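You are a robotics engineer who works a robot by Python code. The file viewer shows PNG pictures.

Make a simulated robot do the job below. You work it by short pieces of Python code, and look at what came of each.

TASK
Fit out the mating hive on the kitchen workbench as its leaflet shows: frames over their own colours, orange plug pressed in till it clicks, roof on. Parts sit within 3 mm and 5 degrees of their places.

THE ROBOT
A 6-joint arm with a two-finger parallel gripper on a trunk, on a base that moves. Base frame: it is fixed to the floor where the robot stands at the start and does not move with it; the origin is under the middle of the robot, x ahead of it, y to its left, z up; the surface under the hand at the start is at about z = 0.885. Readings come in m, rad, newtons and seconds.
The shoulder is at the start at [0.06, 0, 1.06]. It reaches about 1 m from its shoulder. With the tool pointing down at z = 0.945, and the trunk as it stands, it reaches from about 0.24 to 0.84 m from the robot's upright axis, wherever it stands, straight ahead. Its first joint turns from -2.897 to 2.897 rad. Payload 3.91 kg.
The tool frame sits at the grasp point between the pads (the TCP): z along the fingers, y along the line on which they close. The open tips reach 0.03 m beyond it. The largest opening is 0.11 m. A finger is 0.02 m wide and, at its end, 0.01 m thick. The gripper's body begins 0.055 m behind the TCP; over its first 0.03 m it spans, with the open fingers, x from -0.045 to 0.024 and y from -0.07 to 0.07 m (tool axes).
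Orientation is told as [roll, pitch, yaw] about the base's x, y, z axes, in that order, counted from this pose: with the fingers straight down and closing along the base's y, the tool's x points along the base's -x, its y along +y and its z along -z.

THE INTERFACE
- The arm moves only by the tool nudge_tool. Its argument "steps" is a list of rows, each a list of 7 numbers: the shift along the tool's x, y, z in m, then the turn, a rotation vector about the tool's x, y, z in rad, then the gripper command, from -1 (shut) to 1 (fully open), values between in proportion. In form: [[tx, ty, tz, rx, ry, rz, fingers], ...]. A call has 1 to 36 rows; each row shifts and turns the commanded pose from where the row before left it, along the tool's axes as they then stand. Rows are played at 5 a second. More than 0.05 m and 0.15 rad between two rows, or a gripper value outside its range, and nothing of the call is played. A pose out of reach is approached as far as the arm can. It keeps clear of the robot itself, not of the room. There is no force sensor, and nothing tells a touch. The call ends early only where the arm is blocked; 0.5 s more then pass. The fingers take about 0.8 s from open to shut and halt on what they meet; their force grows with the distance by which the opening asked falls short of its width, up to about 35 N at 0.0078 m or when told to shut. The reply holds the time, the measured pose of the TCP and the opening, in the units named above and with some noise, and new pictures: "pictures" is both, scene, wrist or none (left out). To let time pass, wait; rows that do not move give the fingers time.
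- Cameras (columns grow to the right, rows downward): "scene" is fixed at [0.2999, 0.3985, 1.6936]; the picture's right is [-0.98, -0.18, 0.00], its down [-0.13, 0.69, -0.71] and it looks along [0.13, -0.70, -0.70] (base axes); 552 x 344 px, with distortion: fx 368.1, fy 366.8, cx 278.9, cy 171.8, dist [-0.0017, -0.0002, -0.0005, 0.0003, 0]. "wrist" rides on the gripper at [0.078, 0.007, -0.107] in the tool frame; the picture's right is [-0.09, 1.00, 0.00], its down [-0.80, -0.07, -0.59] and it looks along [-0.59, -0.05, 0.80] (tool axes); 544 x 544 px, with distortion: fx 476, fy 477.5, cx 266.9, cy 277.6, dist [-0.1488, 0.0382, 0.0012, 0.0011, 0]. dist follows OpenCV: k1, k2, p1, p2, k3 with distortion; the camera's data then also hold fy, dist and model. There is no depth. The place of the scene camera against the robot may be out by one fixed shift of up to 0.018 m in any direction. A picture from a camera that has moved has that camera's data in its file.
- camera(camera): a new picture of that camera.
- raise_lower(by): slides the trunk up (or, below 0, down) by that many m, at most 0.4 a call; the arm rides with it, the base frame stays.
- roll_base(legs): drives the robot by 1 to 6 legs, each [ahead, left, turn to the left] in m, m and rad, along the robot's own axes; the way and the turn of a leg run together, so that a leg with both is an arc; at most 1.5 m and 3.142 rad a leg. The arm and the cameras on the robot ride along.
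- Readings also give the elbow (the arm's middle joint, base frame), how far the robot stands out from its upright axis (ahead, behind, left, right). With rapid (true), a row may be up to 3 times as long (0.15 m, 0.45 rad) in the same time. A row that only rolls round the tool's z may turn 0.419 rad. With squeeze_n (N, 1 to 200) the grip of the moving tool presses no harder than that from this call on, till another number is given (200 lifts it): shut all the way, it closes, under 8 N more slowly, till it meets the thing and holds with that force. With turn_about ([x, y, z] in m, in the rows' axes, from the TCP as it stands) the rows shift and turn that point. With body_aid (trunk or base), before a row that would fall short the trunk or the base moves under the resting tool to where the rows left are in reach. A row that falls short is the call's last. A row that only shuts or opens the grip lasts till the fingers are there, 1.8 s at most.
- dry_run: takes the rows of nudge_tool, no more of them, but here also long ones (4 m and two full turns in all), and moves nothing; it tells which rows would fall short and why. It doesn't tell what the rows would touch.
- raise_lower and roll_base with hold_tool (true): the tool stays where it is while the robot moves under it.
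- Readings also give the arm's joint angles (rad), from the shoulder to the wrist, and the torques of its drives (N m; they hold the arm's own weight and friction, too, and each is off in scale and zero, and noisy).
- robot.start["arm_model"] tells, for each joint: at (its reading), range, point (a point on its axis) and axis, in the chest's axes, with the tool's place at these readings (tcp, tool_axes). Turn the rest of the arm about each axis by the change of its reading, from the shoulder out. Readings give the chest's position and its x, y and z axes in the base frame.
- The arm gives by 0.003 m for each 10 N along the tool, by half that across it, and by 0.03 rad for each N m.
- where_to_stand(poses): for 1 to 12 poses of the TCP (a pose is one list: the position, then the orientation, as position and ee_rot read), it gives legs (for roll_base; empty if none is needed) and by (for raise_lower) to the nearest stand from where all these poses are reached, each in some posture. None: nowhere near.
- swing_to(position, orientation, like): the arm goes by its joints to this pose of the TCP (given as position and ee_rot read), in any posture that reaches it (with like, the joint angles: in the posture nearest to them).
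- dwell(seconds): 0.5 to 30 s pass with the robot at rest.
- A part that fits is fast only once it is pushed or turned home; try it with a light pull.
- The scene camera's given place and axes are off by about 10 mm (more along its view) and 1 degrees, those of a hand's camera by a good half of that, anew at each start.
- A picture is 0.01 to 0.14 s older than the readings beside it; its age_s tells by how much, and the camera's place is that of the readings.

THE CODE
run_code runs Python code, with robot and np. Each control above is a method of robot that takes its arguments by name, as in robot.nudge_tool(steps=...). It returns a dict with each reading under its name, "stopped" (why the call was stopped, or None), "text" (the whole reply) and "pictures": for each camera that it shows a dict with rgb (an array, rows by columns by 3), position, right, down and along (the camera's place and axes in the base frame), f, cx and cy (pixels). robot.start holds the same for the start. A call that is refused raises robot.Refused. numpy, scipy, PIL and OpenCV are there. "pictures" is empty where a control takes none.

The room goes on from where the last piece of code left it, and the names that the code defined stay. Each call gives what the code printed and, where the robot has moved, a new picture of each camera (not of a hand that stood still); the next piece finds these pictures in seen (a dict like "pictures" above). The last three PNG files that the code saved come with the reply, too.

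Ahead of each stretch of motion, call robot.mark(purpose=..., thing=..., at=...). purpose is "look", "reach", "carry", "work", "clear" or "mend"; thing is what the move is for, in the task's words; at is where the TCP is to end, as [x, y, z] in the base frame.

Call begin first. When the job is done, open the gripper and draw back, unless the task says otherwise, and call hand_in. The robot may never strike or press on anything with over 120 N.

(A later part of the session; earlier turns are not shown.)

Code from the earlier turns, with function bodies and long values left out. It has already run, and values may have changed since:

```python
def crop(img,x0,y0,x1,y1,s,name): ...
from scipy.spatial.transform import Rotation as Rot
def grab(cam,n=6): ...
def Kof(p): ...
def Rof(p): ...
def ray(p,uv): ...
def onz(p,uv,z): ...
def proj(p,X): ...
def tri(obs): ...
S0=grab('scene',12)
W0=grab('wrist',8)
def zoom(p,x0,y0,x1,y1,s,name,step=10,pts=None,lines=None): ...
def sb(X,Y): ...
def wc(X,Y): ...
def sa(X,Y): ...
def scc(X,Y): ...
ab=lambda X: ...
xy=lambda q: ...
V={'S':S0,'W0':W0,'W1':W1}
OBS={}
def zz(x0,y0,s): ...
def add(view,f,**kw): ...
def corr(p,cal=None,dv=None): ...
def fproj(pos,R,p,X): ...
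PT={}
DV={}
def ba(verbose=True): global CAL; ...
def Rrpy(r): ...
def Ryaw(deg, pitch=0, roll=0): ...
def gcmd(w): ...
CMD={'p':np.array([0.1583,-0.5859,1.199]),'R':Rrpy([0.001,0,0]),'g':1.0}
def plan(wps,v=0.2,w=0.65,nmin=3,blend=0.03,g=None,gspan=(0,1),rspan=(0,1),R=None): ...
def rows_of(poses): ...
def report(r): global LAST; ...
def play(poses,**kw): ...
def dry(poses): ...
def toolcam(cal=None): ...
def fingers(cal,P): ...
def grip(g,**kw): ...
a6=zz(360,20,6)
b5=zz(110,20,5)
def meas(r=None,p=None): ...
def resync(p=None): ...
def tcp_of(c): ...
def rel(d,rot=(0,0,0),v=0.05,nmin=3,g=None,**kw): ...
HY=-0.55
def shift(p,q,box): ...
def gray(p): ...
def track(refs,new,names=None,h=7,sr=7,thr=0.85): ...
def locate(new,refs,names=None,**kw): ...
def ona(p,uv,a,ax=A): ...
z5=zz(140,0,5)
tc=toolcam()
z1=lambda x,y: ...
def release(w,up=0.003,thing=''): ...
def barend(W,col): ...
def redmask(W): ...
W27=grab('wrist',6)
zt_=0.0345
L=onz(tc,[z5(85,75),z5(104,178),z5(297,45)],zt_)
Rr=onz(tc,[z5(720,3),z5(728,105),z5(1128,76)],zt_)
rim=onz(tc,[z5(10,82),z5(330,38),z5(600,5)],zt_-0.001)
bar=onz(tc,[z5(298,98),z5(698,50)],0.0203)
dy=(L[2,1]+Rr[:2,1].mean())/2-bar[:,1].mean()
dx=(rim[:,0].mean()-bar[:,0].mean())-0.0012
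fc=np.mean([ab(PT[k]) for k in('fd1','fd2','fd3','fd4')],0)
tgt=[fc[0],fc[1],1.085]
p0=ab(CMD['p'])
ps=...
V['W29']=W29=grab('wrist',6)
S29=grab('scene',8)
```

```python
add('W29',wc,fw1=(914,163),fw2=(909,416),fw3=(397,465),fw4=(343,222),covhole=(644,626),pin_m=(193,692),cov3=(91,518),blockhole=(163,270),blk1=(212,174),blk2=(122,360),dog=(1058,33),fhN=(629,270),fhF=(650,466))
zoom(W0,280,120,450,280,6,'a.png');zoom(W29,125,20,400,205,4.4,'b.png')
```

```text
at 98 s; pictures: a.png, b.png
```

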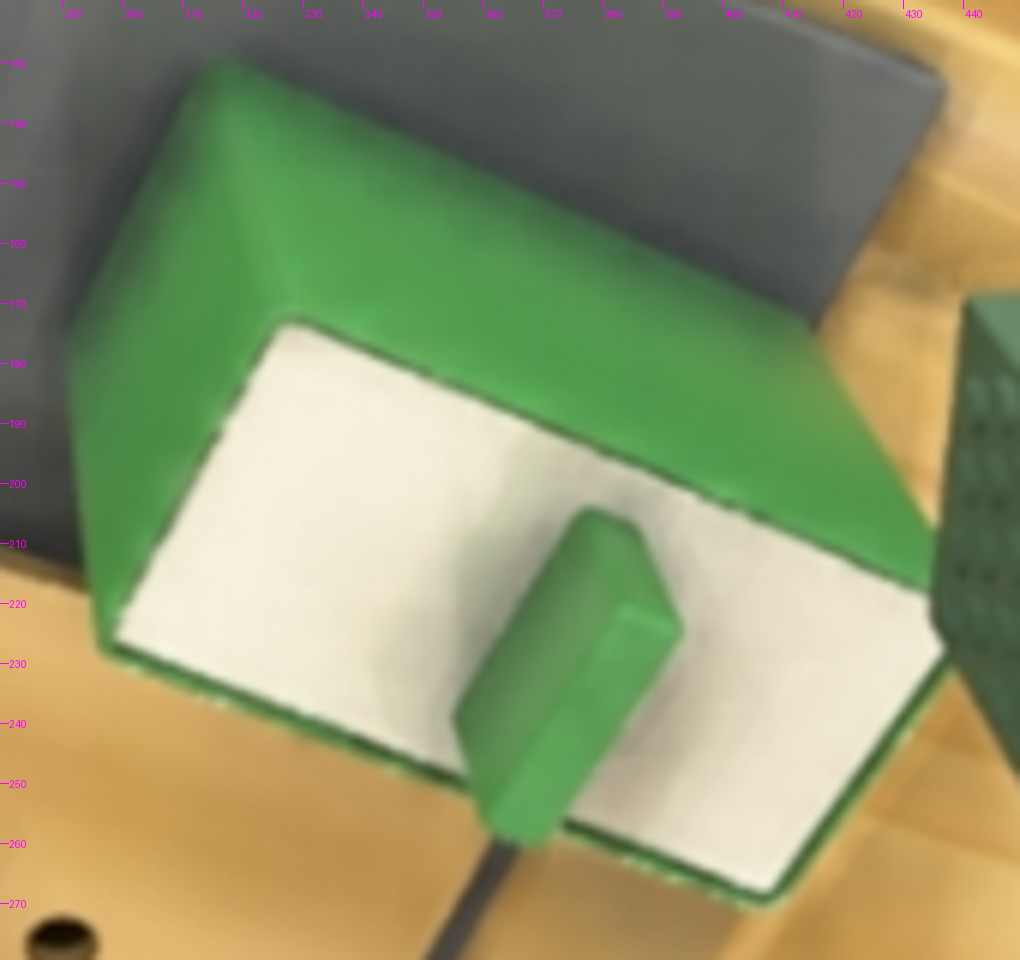

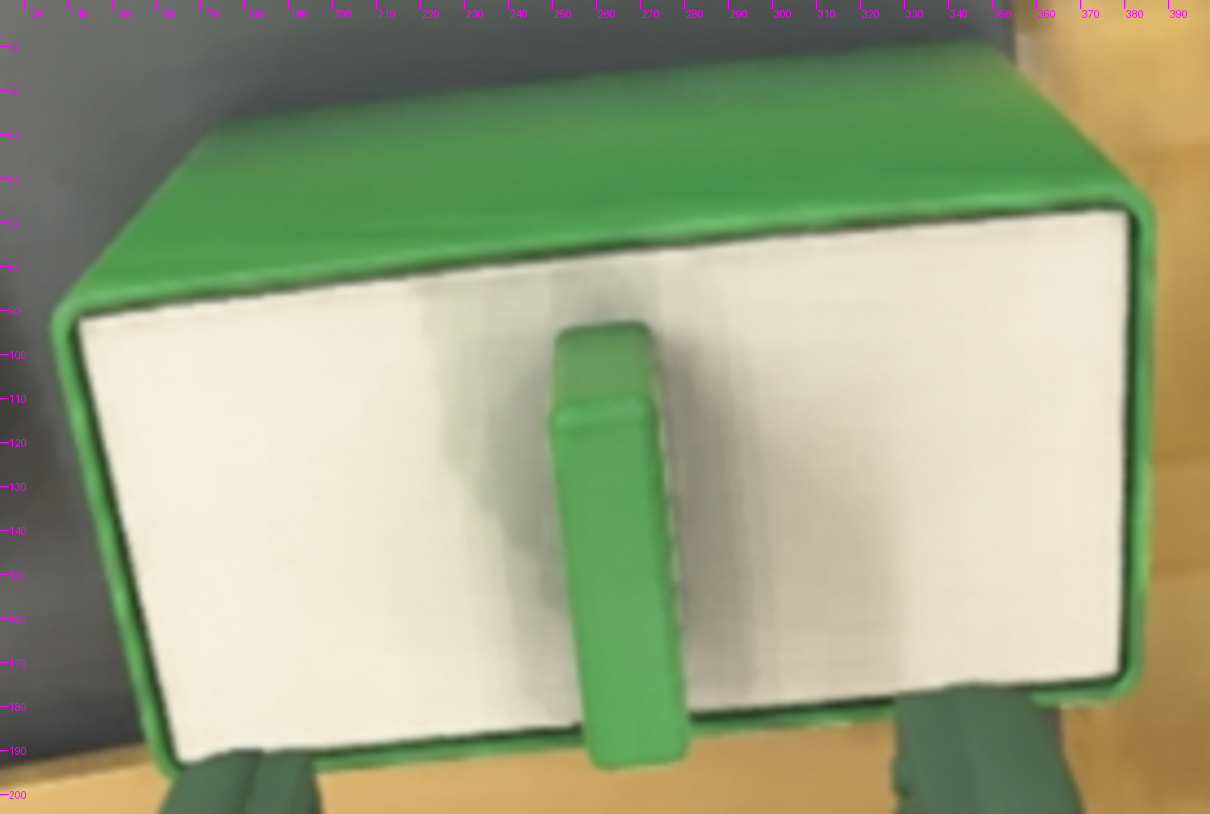

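```python
z6f=zz(280,120,6);z44=zz(125,20,4.4)
add('W0',z6f,fw2=(770,897),fw3=(112,638),fw4=(286,319),fhN=(654,618),fhF=(513,843))
add('W29',z44,fw1=(1129,210),fw2=(1120,673),fw4=(78,321),fw3=(181,768),fhN=(602,406),fhF=(641,768))
OBS['blk2']={'W0':OBS['blk2']['W0'],'W29':OBS['blk2']['W29']}
ba(False)
for k in('fw2','fw3','fw4','fhN','fhF','covhole','pin_m','pin_p','cov1','cov2','cov3','plug','blockhole','dog','hNP','hFP','hNM','hFM','pinP','pinM','iFM','iNMb','gF1','gN1'): print(k,ab(PT[k]))
c29=corr(W29,dv=DV['W29']);p29,R29=tcp_of(c29);print('tcp',ab(p29),ab(R29[:,2]),ab(R29[:,0]))
zf=np.mean([PT[k][2] for k in('fw2','fw3','fw4')])
w=ab(onz(c29,[z44(1129,210),z44(1120,673),z44(181,768),z44(78,321)],zf));print('white',w,w.mean(0))
print('yaw',np.degrees([-np.arctan2(*(w[0]-w[3])[:2]),-np.arctan2(*(w[1]-w[2])[:2])]),np.linalg.norm(w[0]-w[3]),np.linalg.norm(w[0]-w[1]))
o=ab(onz(c29,[z44(1156,260),z44(1143,640),z44(52,335),z44(148,745),z44(780,730),z44(600,228)],zf));print('outer',o)
print('bottom',ab(onz(c29,[z44(215,128),z44(990,40)],0.893)))
```

```text
CAL [-0.0002 -0.0019  0.0096  0.001   0.0023  0.0053  0.0008  0.0186  0.0004  0.004  -0.0074  0.0046] 
sd  [0.0016 0.0012 0.001  0.0003 0.0006 0.0008 0.0028 0.0026 0.0023 0.0027 0.003  0.0022]
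S rms 0.31 dv [-0.  0. -0. -0. -0.  0.] [('ex_top_p', [0.3, -1.6])]
W0 rms 0.29 dv [-0.0006  0.0001  0.0002  0.0004 -0.0003 -0.    ] [('dvhole', [1.0, 0.3])]
W1 rms 0.41 dv [ 0.0005  0.0003  0.0012 -0.0002  0.0004  0.0004] [('rail_m', [2.3, -0.9])]
W2 rms 0.29 dv [-0.0007 -0.0003 -0.0006 -0.0006 -0.0002 -0.0007] []
W3 rms 0.26 dv [-0.0002 -0.0001 -0.0003  0.0001 -0.0003 -0.0002] []
W4 rms 0.19 dv [-0.0027 -0.0001  0.001   0.0002 -0.0002  0.0001] []
W5 rms 0.20 dv [-0.      0.0002  0.0004  0.0001  0.0002  0.0001] []
W7 rms 0.17 dv [-0.     -0.0001 -0.0003 -0.0003  0.0006 -0.0001] []
W8 rms 0.16 dv [ 0.0004  0.0007 -0.0007 -0.0006 -0.0003  0.0007] []
W9 rms 0.24 dv [ 0.0002  0.0005 -0.0006 -0.0003 -0.      0.0005] []
W10 rms 0.33 dv [ 0.0001 -0.0001  0.0005 -0.      0.0004  0.0002] []
W11 rms 0.16 dv [ 0.0005 -0.0003 -0.0001  0.0007 -0.0003 -0.0003] []
W14 rms 0.07 dv [ 0.0005 -0.0005  0.0002  0.0009  0.0002 -0.0005] []
W16 rms 0.24 dv [ 0.     -0.001  -0.0004  0.0001 -0.     -0.0002] []
W29 rms 0.24 dv [ 0.0001  0.0002 -0.0005 -0.0004 -0.0001  0.    ] []
fw2 [ 0.4582 -0.0939  0.9854]
fw3 [ 0.4532 -0.1952  0.9843]
fw4 [ 0.4046 -0.1923  0.9841]
fhN [ 0.4144 -0.1421  1.0094]
fhF [ 0.4487 -0.1441  1.0108]
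covhole [ 0.5501 -0.1603  0.9101]
pin_m [ 0.5509 -0.3044  0.9109]
pin_p [ 0.5491 -0.1059  0.911 ]
cov1 [ 0.6149 -0.0991  0.9097]
cov2 [ 0.6158 -0.3095  0.911 ]
cov3 [ 0.4859 -0.3106  0.9099]
plug [ 0.4657 -0.3424  0.9257]
blockhole [ 0.4226 -0.2612  0.9127]
dog [ 0.4078 -0.0334  0.8834]
hNP [0.3904 0.3003 1.0318]
hFP [0.5208 0.2992 1.0311]
hNM [0.3879 0.0895 1.0317]
hFM [0.5193 0.0876 1.0303]
pinP [0.4561 0.2946 1.0311]
pinM [0.454  0.0938 1.0303]
iFM [0.5157 0.0976 1.0293]
iNMb [0.3984 0.0988 1.0275]
gF1 [0.5071 0.1578 1.0271]
gN1 [0.4043 0.1605 1.0278]
tcp [ 0.4324 -0.1441  1.0846] [ 0.0013  0.0016 -1.    ] [-0.9982  0.0607 -0.0012]
white [[ 0.4105 -0.091   0.9846]
 [ 0.4584 -0.0937  0.9846]
 [ 0.4532 -0.1951  0.9846]
 [ 0.4046 -0.1921  0.9846]] [ 0.4317 -0.143   0.9846]
yaw [-3.3317 -2.9348] 0.1012636293608046 0.04802922759394377
outer [[ 0.4156 -0.0886  0.9846]
 [ 0.455  -0.0912  0.9846]
 [ 0.4054 -0.1951  0.9846]
 [ 0.4499 -0.1979  0.9846]
 [ 0.4596 -0.1303  0.9846]
 [ 0.4048 -0.1408  0.9846]]
bottom [[ 0.4029 -0.1932  0.893 ]
 [ 0.4084 -0.0898  0.893 ]]
at 98 s; pictures: none, as the robot has not moved
```

```python
ps=rel([-0.0007,0.001,1.020-ab(CMD['p'])[2]],v=0.09,g=gcmd(0.028),rot=(-0.001,0.001,0.006))
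robot.mark(purpose='reach',thing='green feeder (leaflet step 5)',at=ps[-1][0].tolist())
ps.append((ps[-1][0],ps[-1][1],-1.0))
r=play(ps)
W30=grab('wrist',6)
zoom(W30,0,0,544,380,2.4,'a.png',20)
print(ab(tcp_of(corr(W30))[0]))
```

```text
t 100.1 stopped None tcp(ab) [ 0.4337 -0.142   1.0184] err mm [ 2.4397  0.6202 -1.6   ] rot err [ 0.0022  0.0019 -0.0054] w 0.0096
  q [0.159, 0.302, 0.0, 1.932, 0.002, 0.909, 0.349] tau [0.16, -11.2, 1.03, -6.7, -1.07, -0.01, 0.04] trunk [-0.475, 0.065]
[ 0.4323 -0.1436  1.0202]
at 100 s; pictures: scene, wrist, a.png
```

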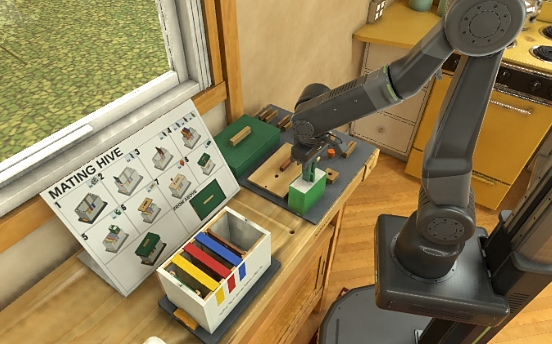

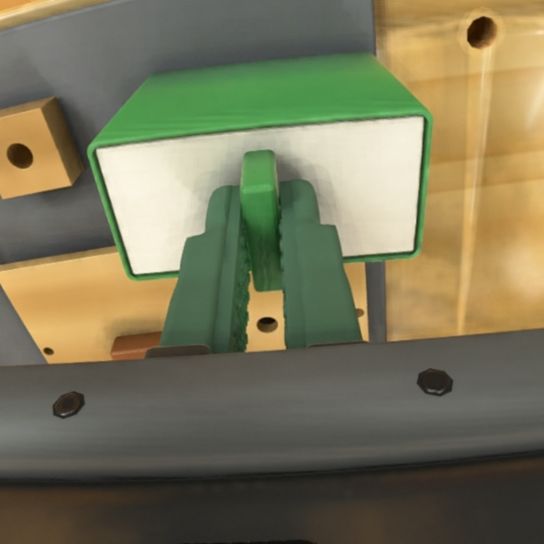

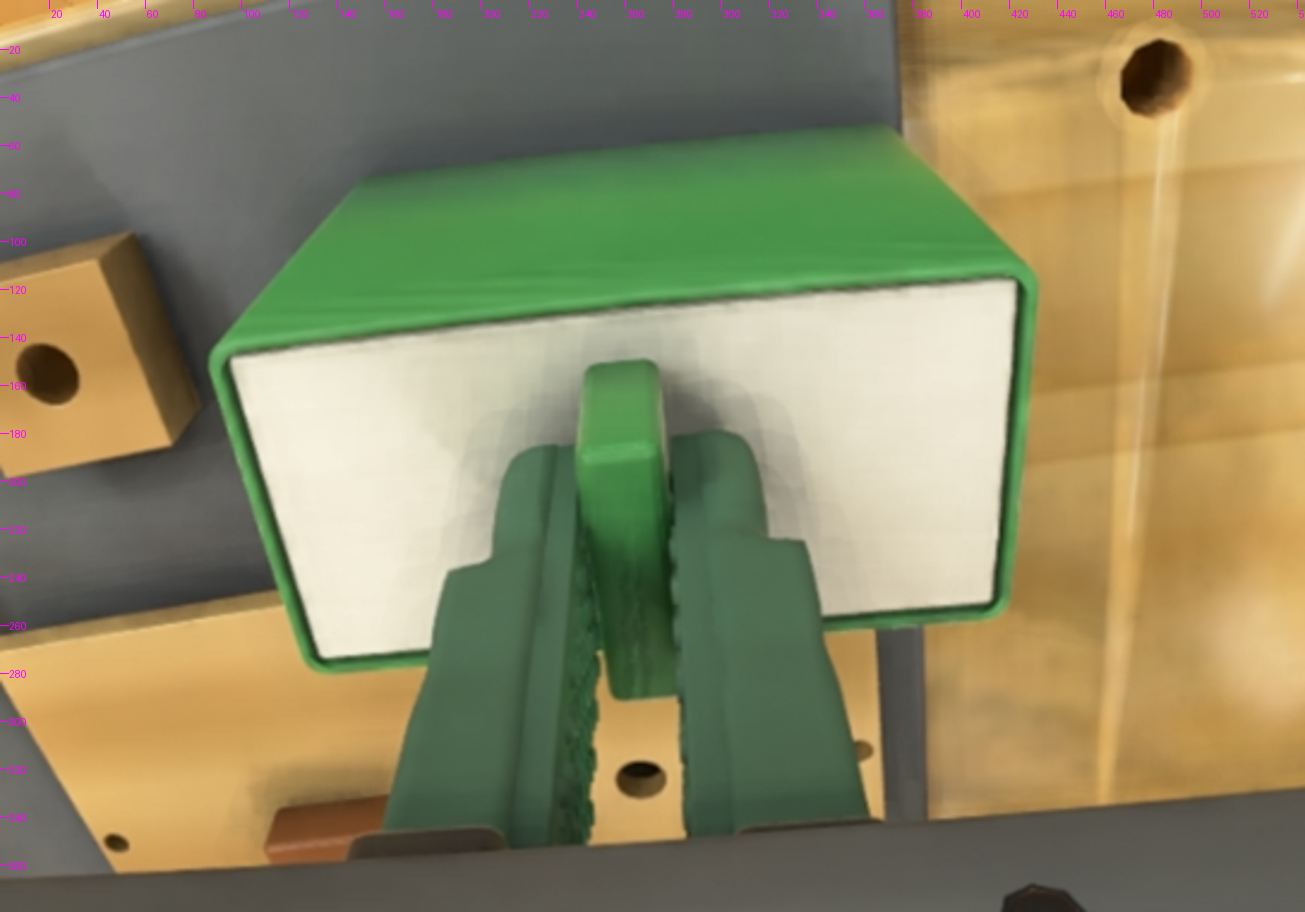

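```python
V['W30']=W30
add('W30',wc,covhole=(641,779),pin_m=(117,843),blockhole=(48,374),blk1=(99,259),blk2=(6,480),dog=(1156,78))
tc=toolcam()
w=onz(tc,[wc(1017,279),wc(993,602),wc(320,659),wc(230,358)],0.035);print(w,w.mean(0),w[0]-w[3],w[1]-w[2],w[0]-w[1])
fo=w.mean(0)
Rg=Ryaw(90+HY)
tgt=np.array([0.4541,0.1277,0])-ab(Rg@[fo[0],fo[1],0]);tgt[2]=1.17
robot.mark(purpose='carry',thing='green feeder (leaflet step 5)',at=xy(tgt).tolist())
p0=ab(CMD['p'])
ps=plan([[p0[0],p0[1],1.19],[tgt[0],tgt[1],1.195],tgt],v=0.18,R=Rg,rspan=(0.12,0.9),blend=0.09)
dry(ps)
r=play(ps)
V['W31']=W31=grab('wrist',6);S31=grab('scene',6)
HP=[k for k in PT if k[:3] in('blk','hNP','hFP','hNM','hFM','pin','iFM','iNM') and ab(PT[k])[1]>0 or k in('gN1','gF1','gF2','rN','rF','iFP','dog','leafM')]
zoom(W31,0,0,544,380,2.4,'a.png',20,pts=[proj(corr(W31),PT[k]) for k in HP]);zoom(S31,180,170,300,290,8,'b.png')
```

```text
[[ 0.0252  0.0506  0.035 ]
 [-0.0235  0.051   0.035 ]
 [-0.0236 -0.051   0.035 ]
 [ 0.025  -0.0505  0.035 ]] [0.0008 0.     0.035 ] [0.0002 0.1012 0.    ] [0.0001 0.1019 0.    ] [ 0.0487 -0.0004  0.    ]
19 every row is in reach
t 104.9 stopped None tcp(ab) [0.4541 0.1295 1.1701] err mm [-0.081   1.0596  0.1   ] rot err [-0.0021 -0.005  -0.0056] w 0.0096
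  q [-0.393, 0.386, 0.0, 1.33, -0.002, 1.421, -0.714] tau [0.66, -19.12, 1.05, -10.84, -1.51, 0.02, -0.1] trunk [-0.475, 0.065]
at 105 s; pictures: scene, wrist, a.png, b.png
```

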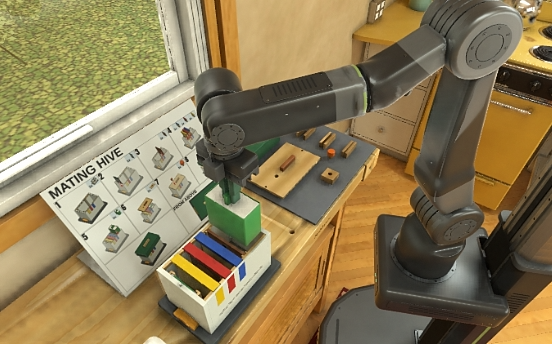

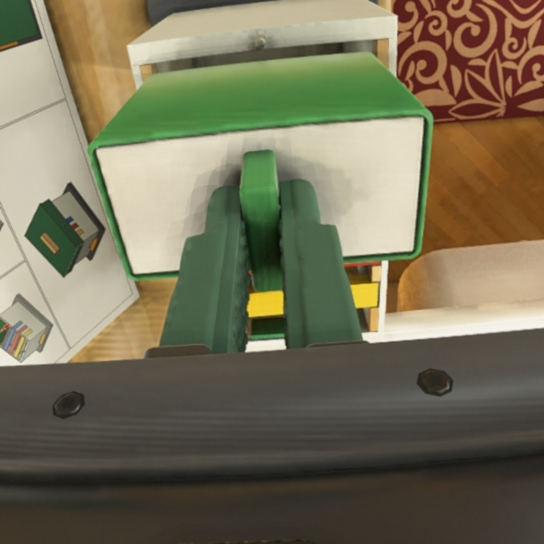

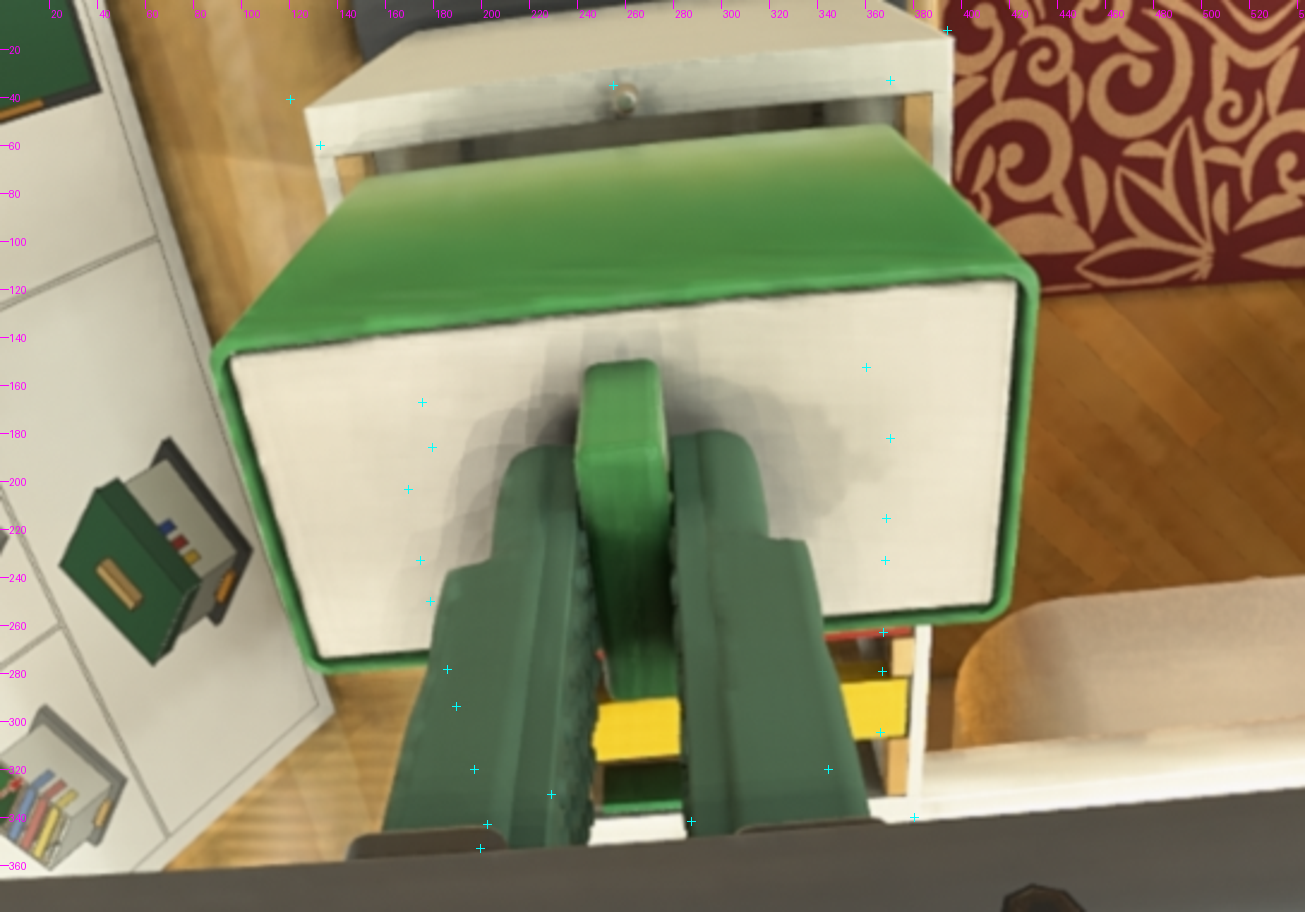

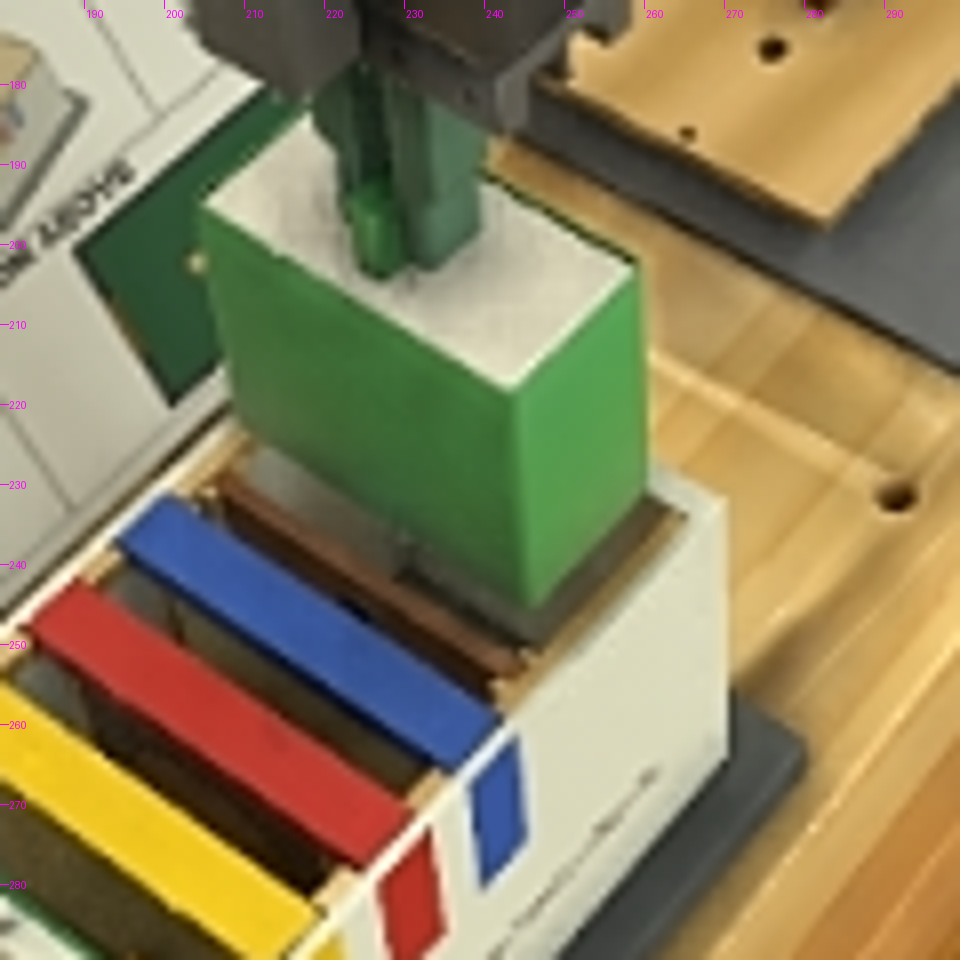

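```python
zoom(W31,115,0,410,90,4.4,'a.png');zoom(W31,335,245,400,350,9,'b.png',5)
```

```text
at 105 s; pictures: a.png, b.png
```

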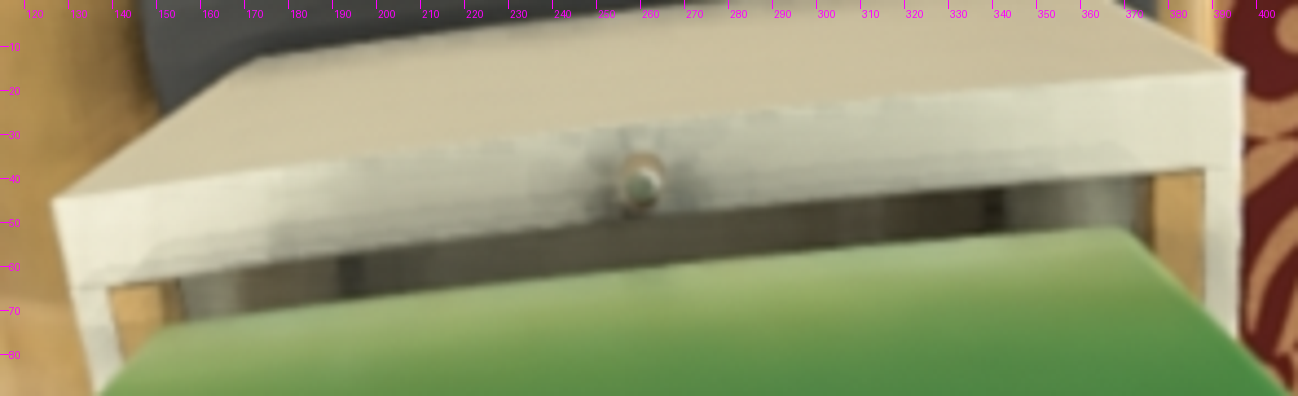

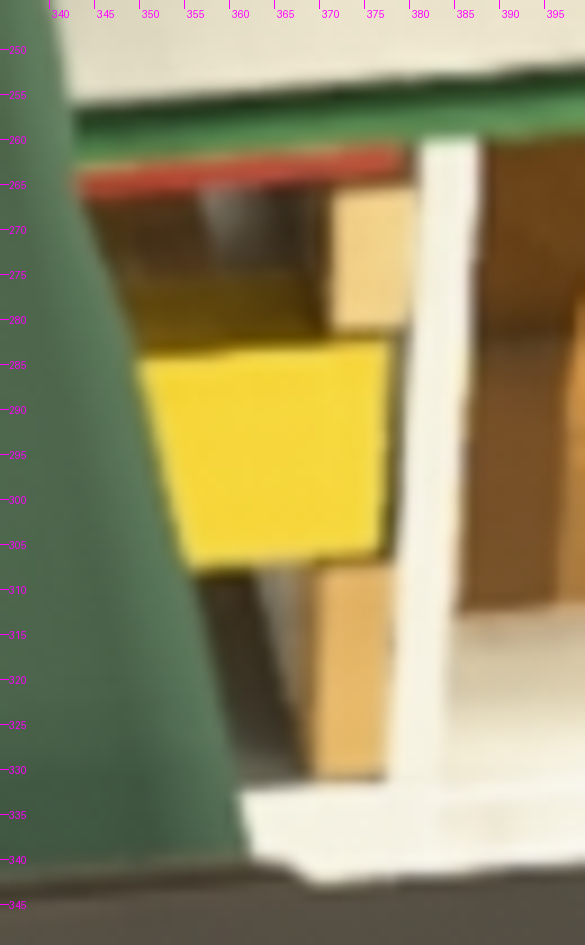

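```python
z44b=zz(115,0,4.4);z9=zz(335,245,9)
add('W31',z44b,hFM=(50,200),hNM=(1246,69),iFM=(107,288),iNM=(1204,169),iNMb=(1153,173),pinM=(643,172))
add('W31',z9,blkN2m=(334,191),blkN2=(331,330),blkN3m=(319,568),iNP=(386,780))
add('W31',wc,leafP=(336,712),lg1=(103,92))
add('W4',b5,iNM=(158,268));add('W4',a6,iNP=(627,172))
ba(False)
for k in('hNP','hFP','hNM','hFM','pinP','pinM','iFM','iNM','iNMb','iFP','iNP','gF1','gN1','dog','covhole','pin_m','pin_p','plug'): print(k,ab(PT[k]))
c31=corr(W31,dv=DV['W31']);p31,R31=tcp_of(c31);print('tcp',ab(p31),ab(R31[:,2]),ab(R31[:,0]))
tc=toolcam()
w=onz(tc,[wc(1017,280),wc(993,602),wc(320,659),wc(230,357)],0.035);print(w,w.mean(0))
bt=onz(tc,[z44b(160,326),z44b(1125,227)],0.127);print('bottom edge',bt,ab((R31@bt.T).T+p31))
zr=np.mean([PT[k][2] for k in('hNP','hFP','hNM','hFM')])
print('inner',zr,ab(onz(c31,[z44b(163,281),z44b(1153,173)],zr)))
print('centre top',ab(p31+R31@w.mean(0)))
```

```text
CAL [-0.0001 -0.0015  0.0094  0.0008  0.0021  0.0049  0.0012  0.0189 -0.      0.004  -0.0069  0.0055] 
sd  [0.0013 0.0011 0.0009 0.0003 0.0006 0.0008 0.0026 0.0026 0.0022 0.0026 0.0028 0.0022]
S rms 0.31 dv [-0.  0. -0. -0. -0.  0.] [('ex_top_p', [0.3, -1.6])]
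W0 rms 0.30 dv [-0.0004 -0.0001  0.0002  0.0007 -0.0001 -0.0001] [('cov3', [-1.1, 0.5]), ('dvhole', [1.1, 0.4])]
W1 rms 0.40 dv [ 0.0007 -0.      0.0014 -0.      0.0005  0.0005] [('rail_m', [2.3, -0.9])]
W2 rms 0.29 dv [-0.0007 -0.0002 -0.0006 -0.0008 -0.0004 -0.0007] []
W3 rms 0.26 dv [-0.0003  0.     -0.0004 -0.0001 -0.0004 -0.0002] []
W4 rms 0.19 dv [-0.0027 -0.0001  0.0013  0.0003 -0.      0.    ] []
W5 rms 0.20 dv [-0.0002  0.0004  0.0004 -0.0001  0.0001  0.0002] []
W7 rms 0.18 dv [ 0.      0.     -0.0003 -0.0004  0.0005 -0.0001] []
W8 rms 0.16 dv [ 0.0002  0.0008 -0.0007 -0.0009 -0.0003  0.0011] []
W9 rms 0.24 dv [ 0.0002  0.0007 -0.0006 -0.0004 -0.0001  0.0006] []
W10 rms 0.34 dv [ 0.     -0.      0.0006 -0.0001  0.0003  0.0002] []
W11 rms 0.15 dv [ 0.0007 -0.0004 -0.0001  0.0005  0.     -0.0002] []
W14 rms 0.07 dv [ 0.0004 -0.0004  0.0002  0.0008  0.0002 -0.0004] []
W16 rms 0.26 dv [ 0.0002 -0.0009 -0.0004 -0.      0.0002  0.0001] []
W29 rms 0.26 dv [ 0.      0.0003 -0.0003 -0.0004 -0.0002  0.0004] []
W30 rms 0.12 dv [ 0.0006 -0.0003  0.0001  0.0004  0.0006 -0.0009] []
W31 rms 0.15 dv [-0.0009 -0.0002 -0.0008  0.0007 -0.0009 -0.0005] []
hNP [0.3897 0.3001 1.0327]
hFP [0.5196 0.299  1.0322]
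hNM [0.3875 0.0897 1.0318]
hFM [0.5178 0.0883 1.0321]
pinP [0.4552 0.2944 1.0322]
pinM [0.453  0.0943 1.0317]
iFM [0.5137 0.0986 1.032 ]
iNM [0.3919 0.0999 1.0315]
iNMb [0.3975 0.1    1.0308]
iFP [0.5154 0.2889 1.0323]
iNP [0.394  0.2907 1.0307]
gF1 [0.506  0.158  1.0282]
gN1 [0.4035 0.1608 1.0289]
dog [ 0.4073 -0.0333  0.8834]
covhole [ 0.5494 -0.1604  0.911 ]
pin_m [ 0.5502 -0.3043  0.9117]
pin_p [ 0.5489 -0.1056  0.911 ]
plug [ 0.4654 -0.3422  0.926 ]
tcp [0.4543 0.1297 1.1694] [ 0.0059 -0.0009 -1.    ] [-0.015  -0.9999  0.0008]
[[ 0.0254  0.0506  0.035 ]
 [-0.0231  0.051   0.035 ]
 [-0.0233 -0.0511  0.035 ]
 [ 0.0255 -0.0506  0.035 ]] [ 0.0011 -0.      0.035 ]
bottom edge [[ 0.0273 -0.0514  0.127 ]
 [ 0.0271  0.052   0.127 ]] [[0.506  0.1015 1.0428]
 [0.4027 0.1032 1.0421]]
inner 1.0321982532244351 [[0.5073 0.0988 1.0322]
 [0.3977 0.0997 1.0322]]
centre top [0.4545 0.1285 1.1344]
at 105 s; pictures: none, as the robot has not moved
```

```python
p0=ab(CMD['p'])
ps=plan([p0+[-0.0015,0,-0.005],p0+[-0.0015,0,-0.024]],v=0.035,R=Rot.from_rotvec(xy([0.001,0.005,0.005])).as_matrix()@CMD['R'],rspan=(0,0.25),blend=0.002)
robot.mark(purpose='carry',thing='green feeder (leaflet step 5)',at=xy(p0+[-0.0015,0,-0.134]).tolist())
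r=play(ps)
W32=grab('wrist',4)
sh=shift(W31,W32,(395,105,430,140));print(sh)
c,dv,t=locate(W32,['W31']);p,R=tcp_of(c);print(ab(p),ab(R[:,2]),ab(R[:,0]),'centre',ab(p+R@[0.0011,0,0.127]))
if np.abs(sh).max()<1.5 and r['position'][2]-CMD['p'][2]<0.003 and r['joint torques'][1]<-17:
    r=play(rel([0,0,-0.109],v=0.08))
W33=grab('wrist',6);S33=grab('scene',6)
zoom(W33,0,0,544,380,2.4,'a.png',20)
```

```text
t 106.5 stopped None tcp(ab) [0.4525 0.1286 1.1447] err mm [-0.1162  0.0988 -1.3   ] rot err [ 0.     -0.001  -0.0006] w 0.0096
  q [-0.389, 0.403, 0.0, 1.375, 0.005, 1.363, -0.728] tau [0.5, -18.65, 1.09, -11.25, -1.6, 0.06, -0.11] trunk [-0.475, 0.065]
[-0.0283  0.0584]
tracked 10 median err 0.28 dv [-0.0012 -0.0013 -0.001   0.0004 -0.0007 -0.0014] []
[0.454  0.129  1.1455] [-0.0019  0.0002 -1.    ] [-0.0049 -1.     -0.0002] centre [0.4538 0.1279 1.0185]
t 108.7 stopped None tcp(ab) [0.4537 0.1299 1.0389] err mm [1.0219 1.4235 1.9   ] rot err [ 0.     -0.005  -0.0016] w 0.0096
  q [-0.393, 0.522, 0.0, 1.539, 0.002, 1.08, -0.724] tau [0.15, -19.04, 1.1, -9.02, -1.35, -0.06, -0.04] trunk [-0.475, 0.065]
at 109 s; pictures: scene, wrist, a.png
```

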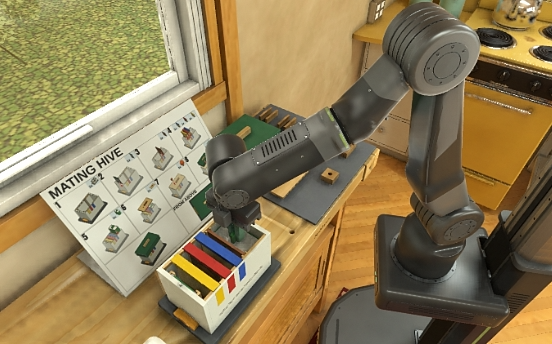

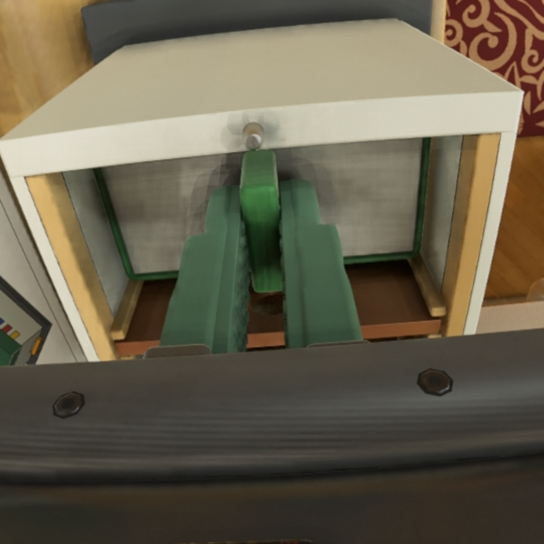

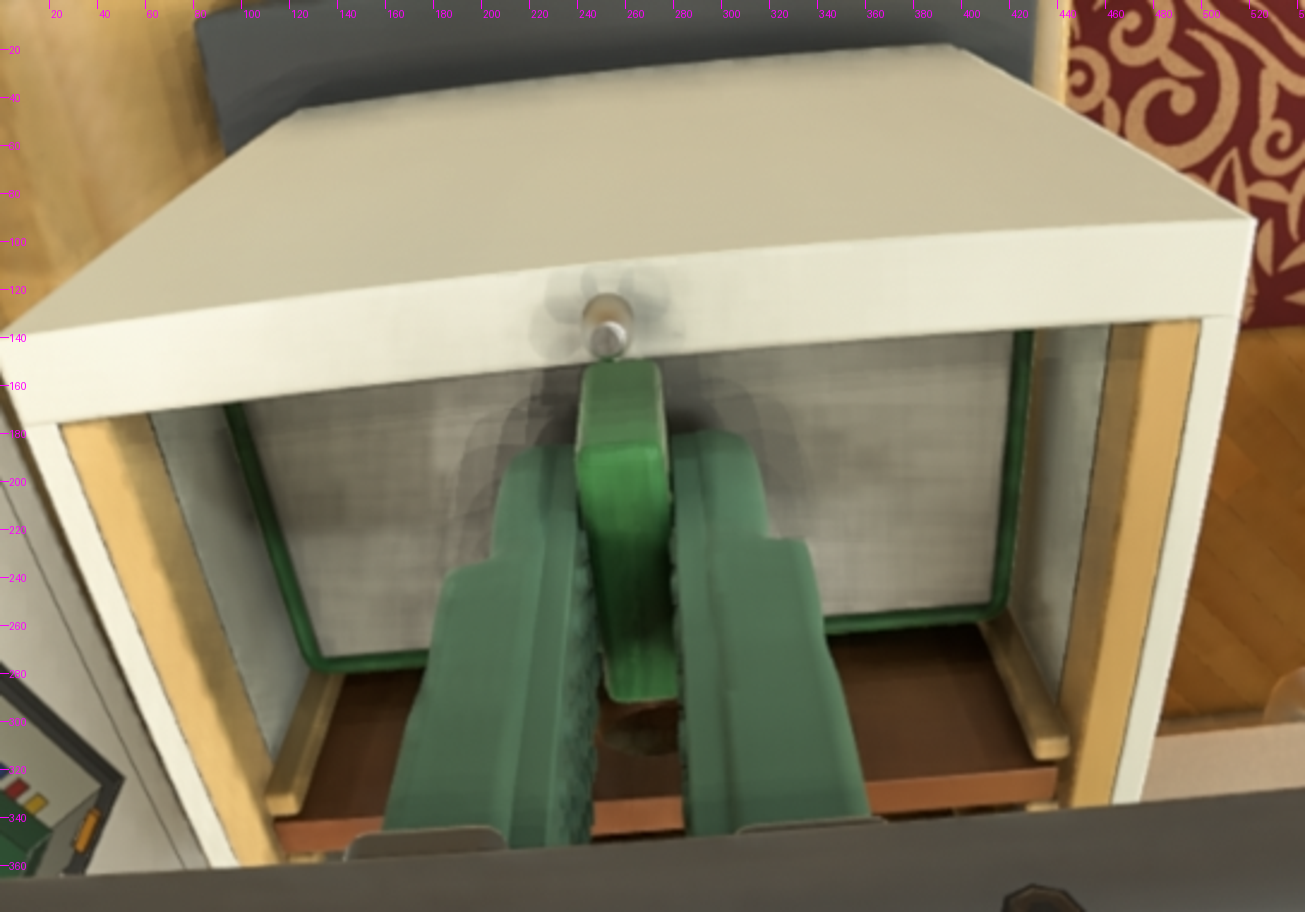

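```python
for zt_ in (0.0055,0.0065,0.0075):
    q=onz(tc,[wc(59,424),wc(1201,318),wc(150,412),wc(1144,323),wc(1256,219),wc(608,318)],zt_)
    g=onz(tc,[wc(268,792),wc(304,790),wc(1035,738),wc(1070,736),wc(272,817),wc(1036,760),wc(900,778),wc(900,808)],zt_+0.0035)
    print(zt_,'rim',np.round(q[:,:2],4).tolist(),'\n guides',np.round(g[:,:2],4).tolist())
print(onz(tc,[wc(993,603),wc(322,659),wc(1000,619),wc(325,676),wc(1033,340),wc(222,410)],0.035))
```

```text
0.0055 rim [[0.0308, -0.0597], [0.0304, 0.0612], [0.0308, -0.049], [0.0302, 0.0551], [0.0404, 0.0654], [0.0351, 0.0007]] 
 guides [[-0.0266, -0.0536], [-0.0267, -0.0484], [-0.0276, 0.0504], [-0.0277, 0.0552], [-0.0313, -0.0545], [-0.0315, 0.051], [-0.0327, 0.0325], [-0.0383, 0.0328]]
0.0065 rim [[0.0304, -0.0603], [0.03, 0.0617], [0.0304, -0.0495], [0.0298, 0.0556], [0.0401, 0.0659], [0.0348, 0.0006]] 
 guides [[-0.0275, -0.0542], [-0.0276, -0.0489], [-0.0284, 0.0508], [-0.0286, 0.0556], [-0.0322, -0.055], [-0.0324, 0.0514], [-0.0336, 0.0327], [-0.0393, 0.033]]
0.0075 rim [[0.03, -0.0609], [0.0296, 0.0622], [0.03, -0.05], [0.0294, 0.056], [0.0398, 0.0664], [0.0344, 0.0006]] 
 guides [[-0.0284, -0.0547], [-0.0285, -0.0494], [-0.0293, 0.0512], [-0.0295, 0.056], [-0.0331, -0.0556], [-0.0333, 0.0518], [-0.0346, 0.033], [-0.0403, 0.0332]]
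[[-0.0233  0.051   0.035 ]
 [-0.0233 -0.0508  0.035 ]
 [-0.0263  0.0523  0.035 ]
 [-0.0265 -0.0512  0.035 ]
 [ 0.0173  0.0533  0.035 ]
 [ 0.0184 -0.0539  0.035 ]]
at 109 s; pictures: none, as the robot has not moved
```

```python
V['W33']=W33
add('W33',wc,hNM=(1256,219),iFM=(59,424),iNM=(1201,318),pinM=(608,318),hbNM=(953,43))
release(0.026,0,'green feeder (leaflet step 5)')
tgt=[0.5495,-0.205,1.015]
robot.mark(purpose='reach',thing='inner cover (leaflet step 6)',at=xy(tgt).tolist())
p0=ab(CMD['p'])
ps=plan([[p0[0],p0[1],1.11],[0.535,-0.15,1.09],tgt],v=0.19,R=Ryaw(90.4),rspan=(0.25,0.9),blend=0.045,g=gcmd(0.05),gspan=(0.25,0.6))
dry(ps)
r=play(ps)
V['W34']=W34=grab('wrist',6);S34=grab('scene',8)
zoom(W34,0,0,544,380,2.4,'a.png',20,pts=[proj(corr(W34),PT[k]) for k in('covhole','pin_p','cov1')]);zoom(S34,140,190,300,344,7,'b.png')
```

```text
t 109.7 stopped None tcp(ab) [0.4536 0.1297 1.0377] err mm [0.9752 1.29   0.7   ] rot err [-0.002  -0.005  -0.0016] w 0.0257
  q [-0.393, 0.524, 0.0, 1.539, 0.002, 1.08, -0.724] tau [0.51, -17.83, 1.01, -8.01, -1.01, 0.09, -0.1] trunk [-0.475, 0.065]
15 every row is in reach
t 113.9 stopped None tcp(ab) [ 0.5488 -0.2039  1.0146] err mm [-0.6986  1.1248 -0.4   ] rot err [0.001  0.002  0.0018] w 0.0495
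  q [0.37, 0.529, 0.0, 1.611, 0.002, 1.002, -1.501] tau [0.34, -17.8, 1.08, -7.0, -1.02, -0.08, -0.07] trunk [-0.475, 0.065]
at 114 s; pictures: scene, wrist, a.png, b.png
```

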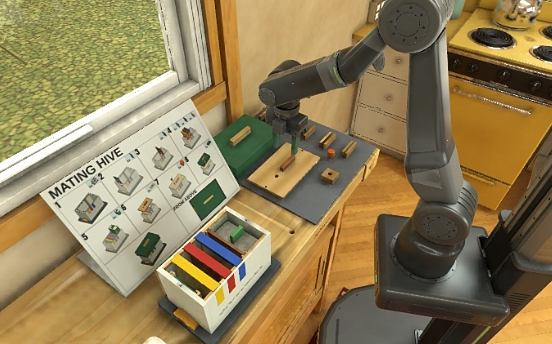

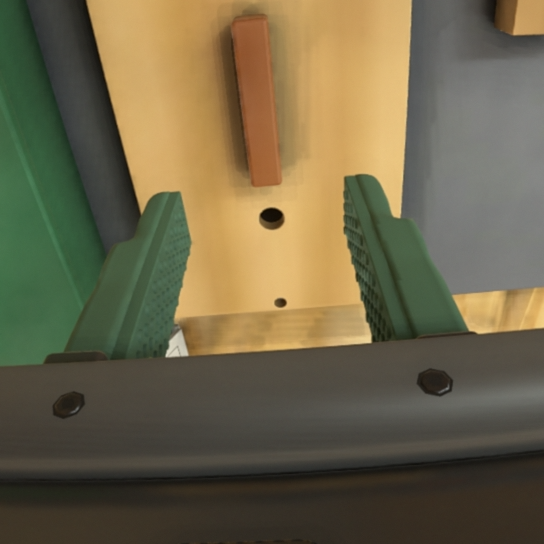

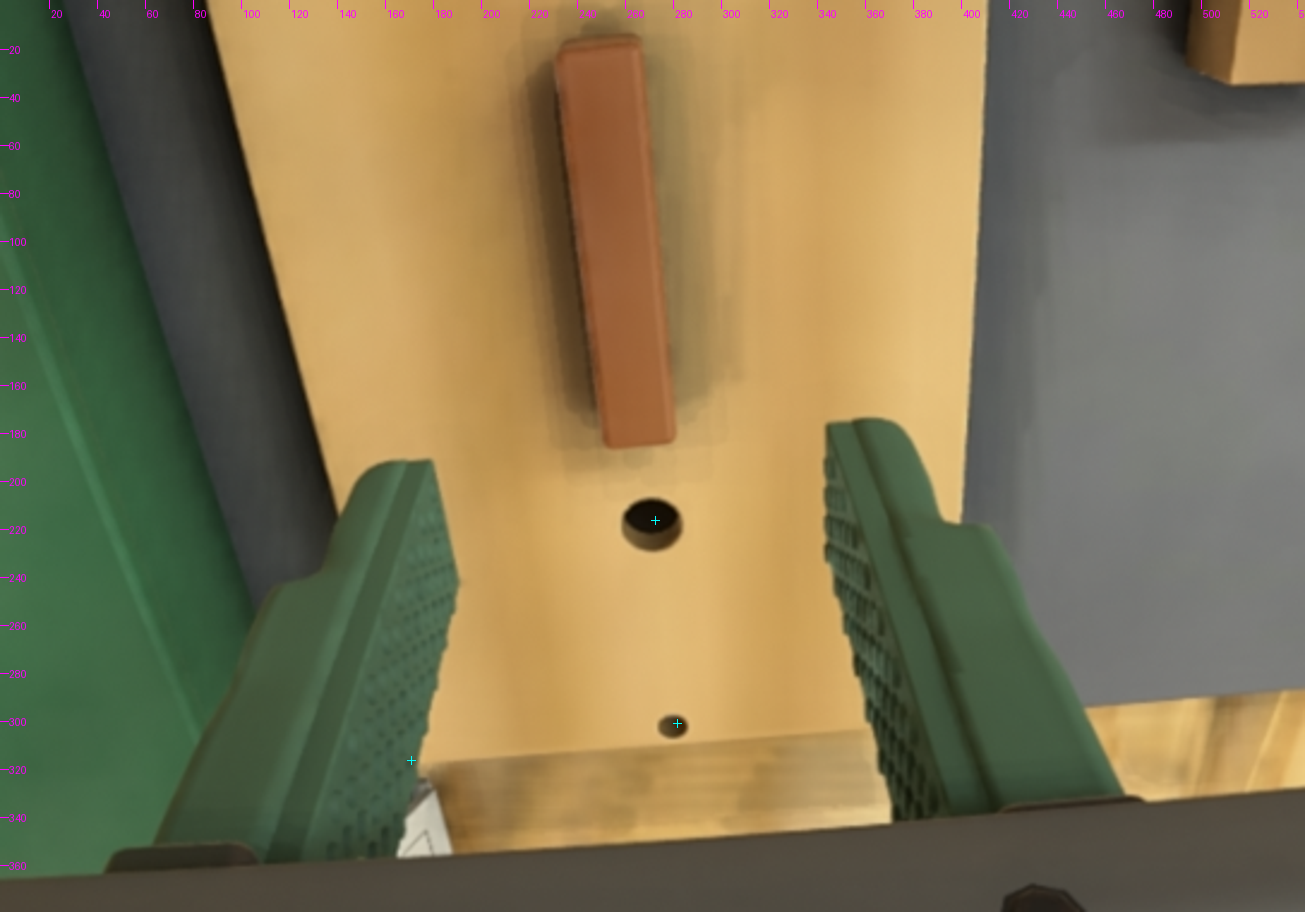

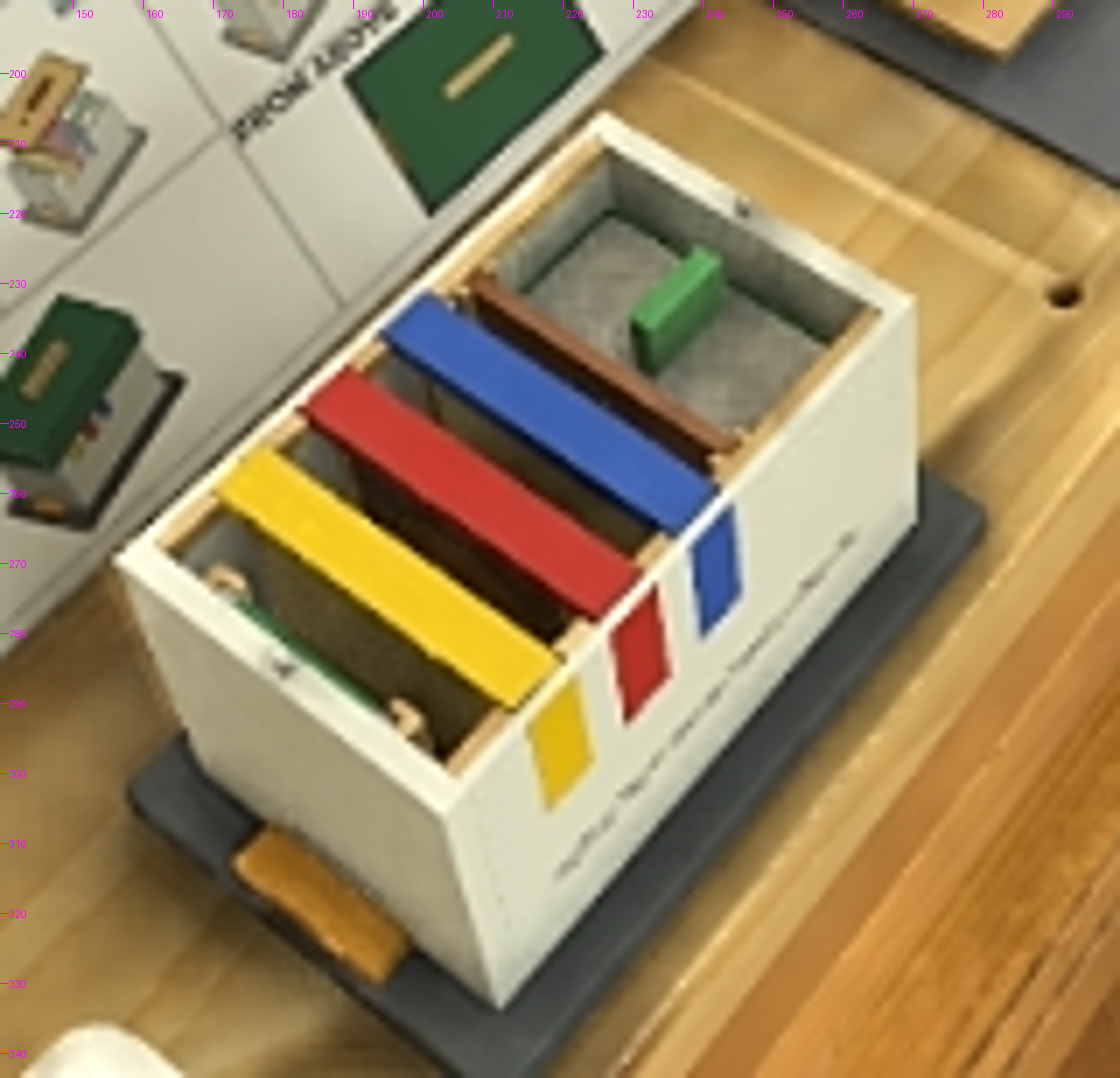

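```python
add('W34',wc,covhole=(652,524),pin_p=(673,726),chM=(598,48),chP=(640,446))
zoom(W0,185,235,310,295,9,'a.png');zoom(W34,215,0,305,320,3.6,'b.png');zoom(W30,100,300,300,365,6,'c.png')
```

```text
at 114 s; pictures: a.png, b.png, c.png
```

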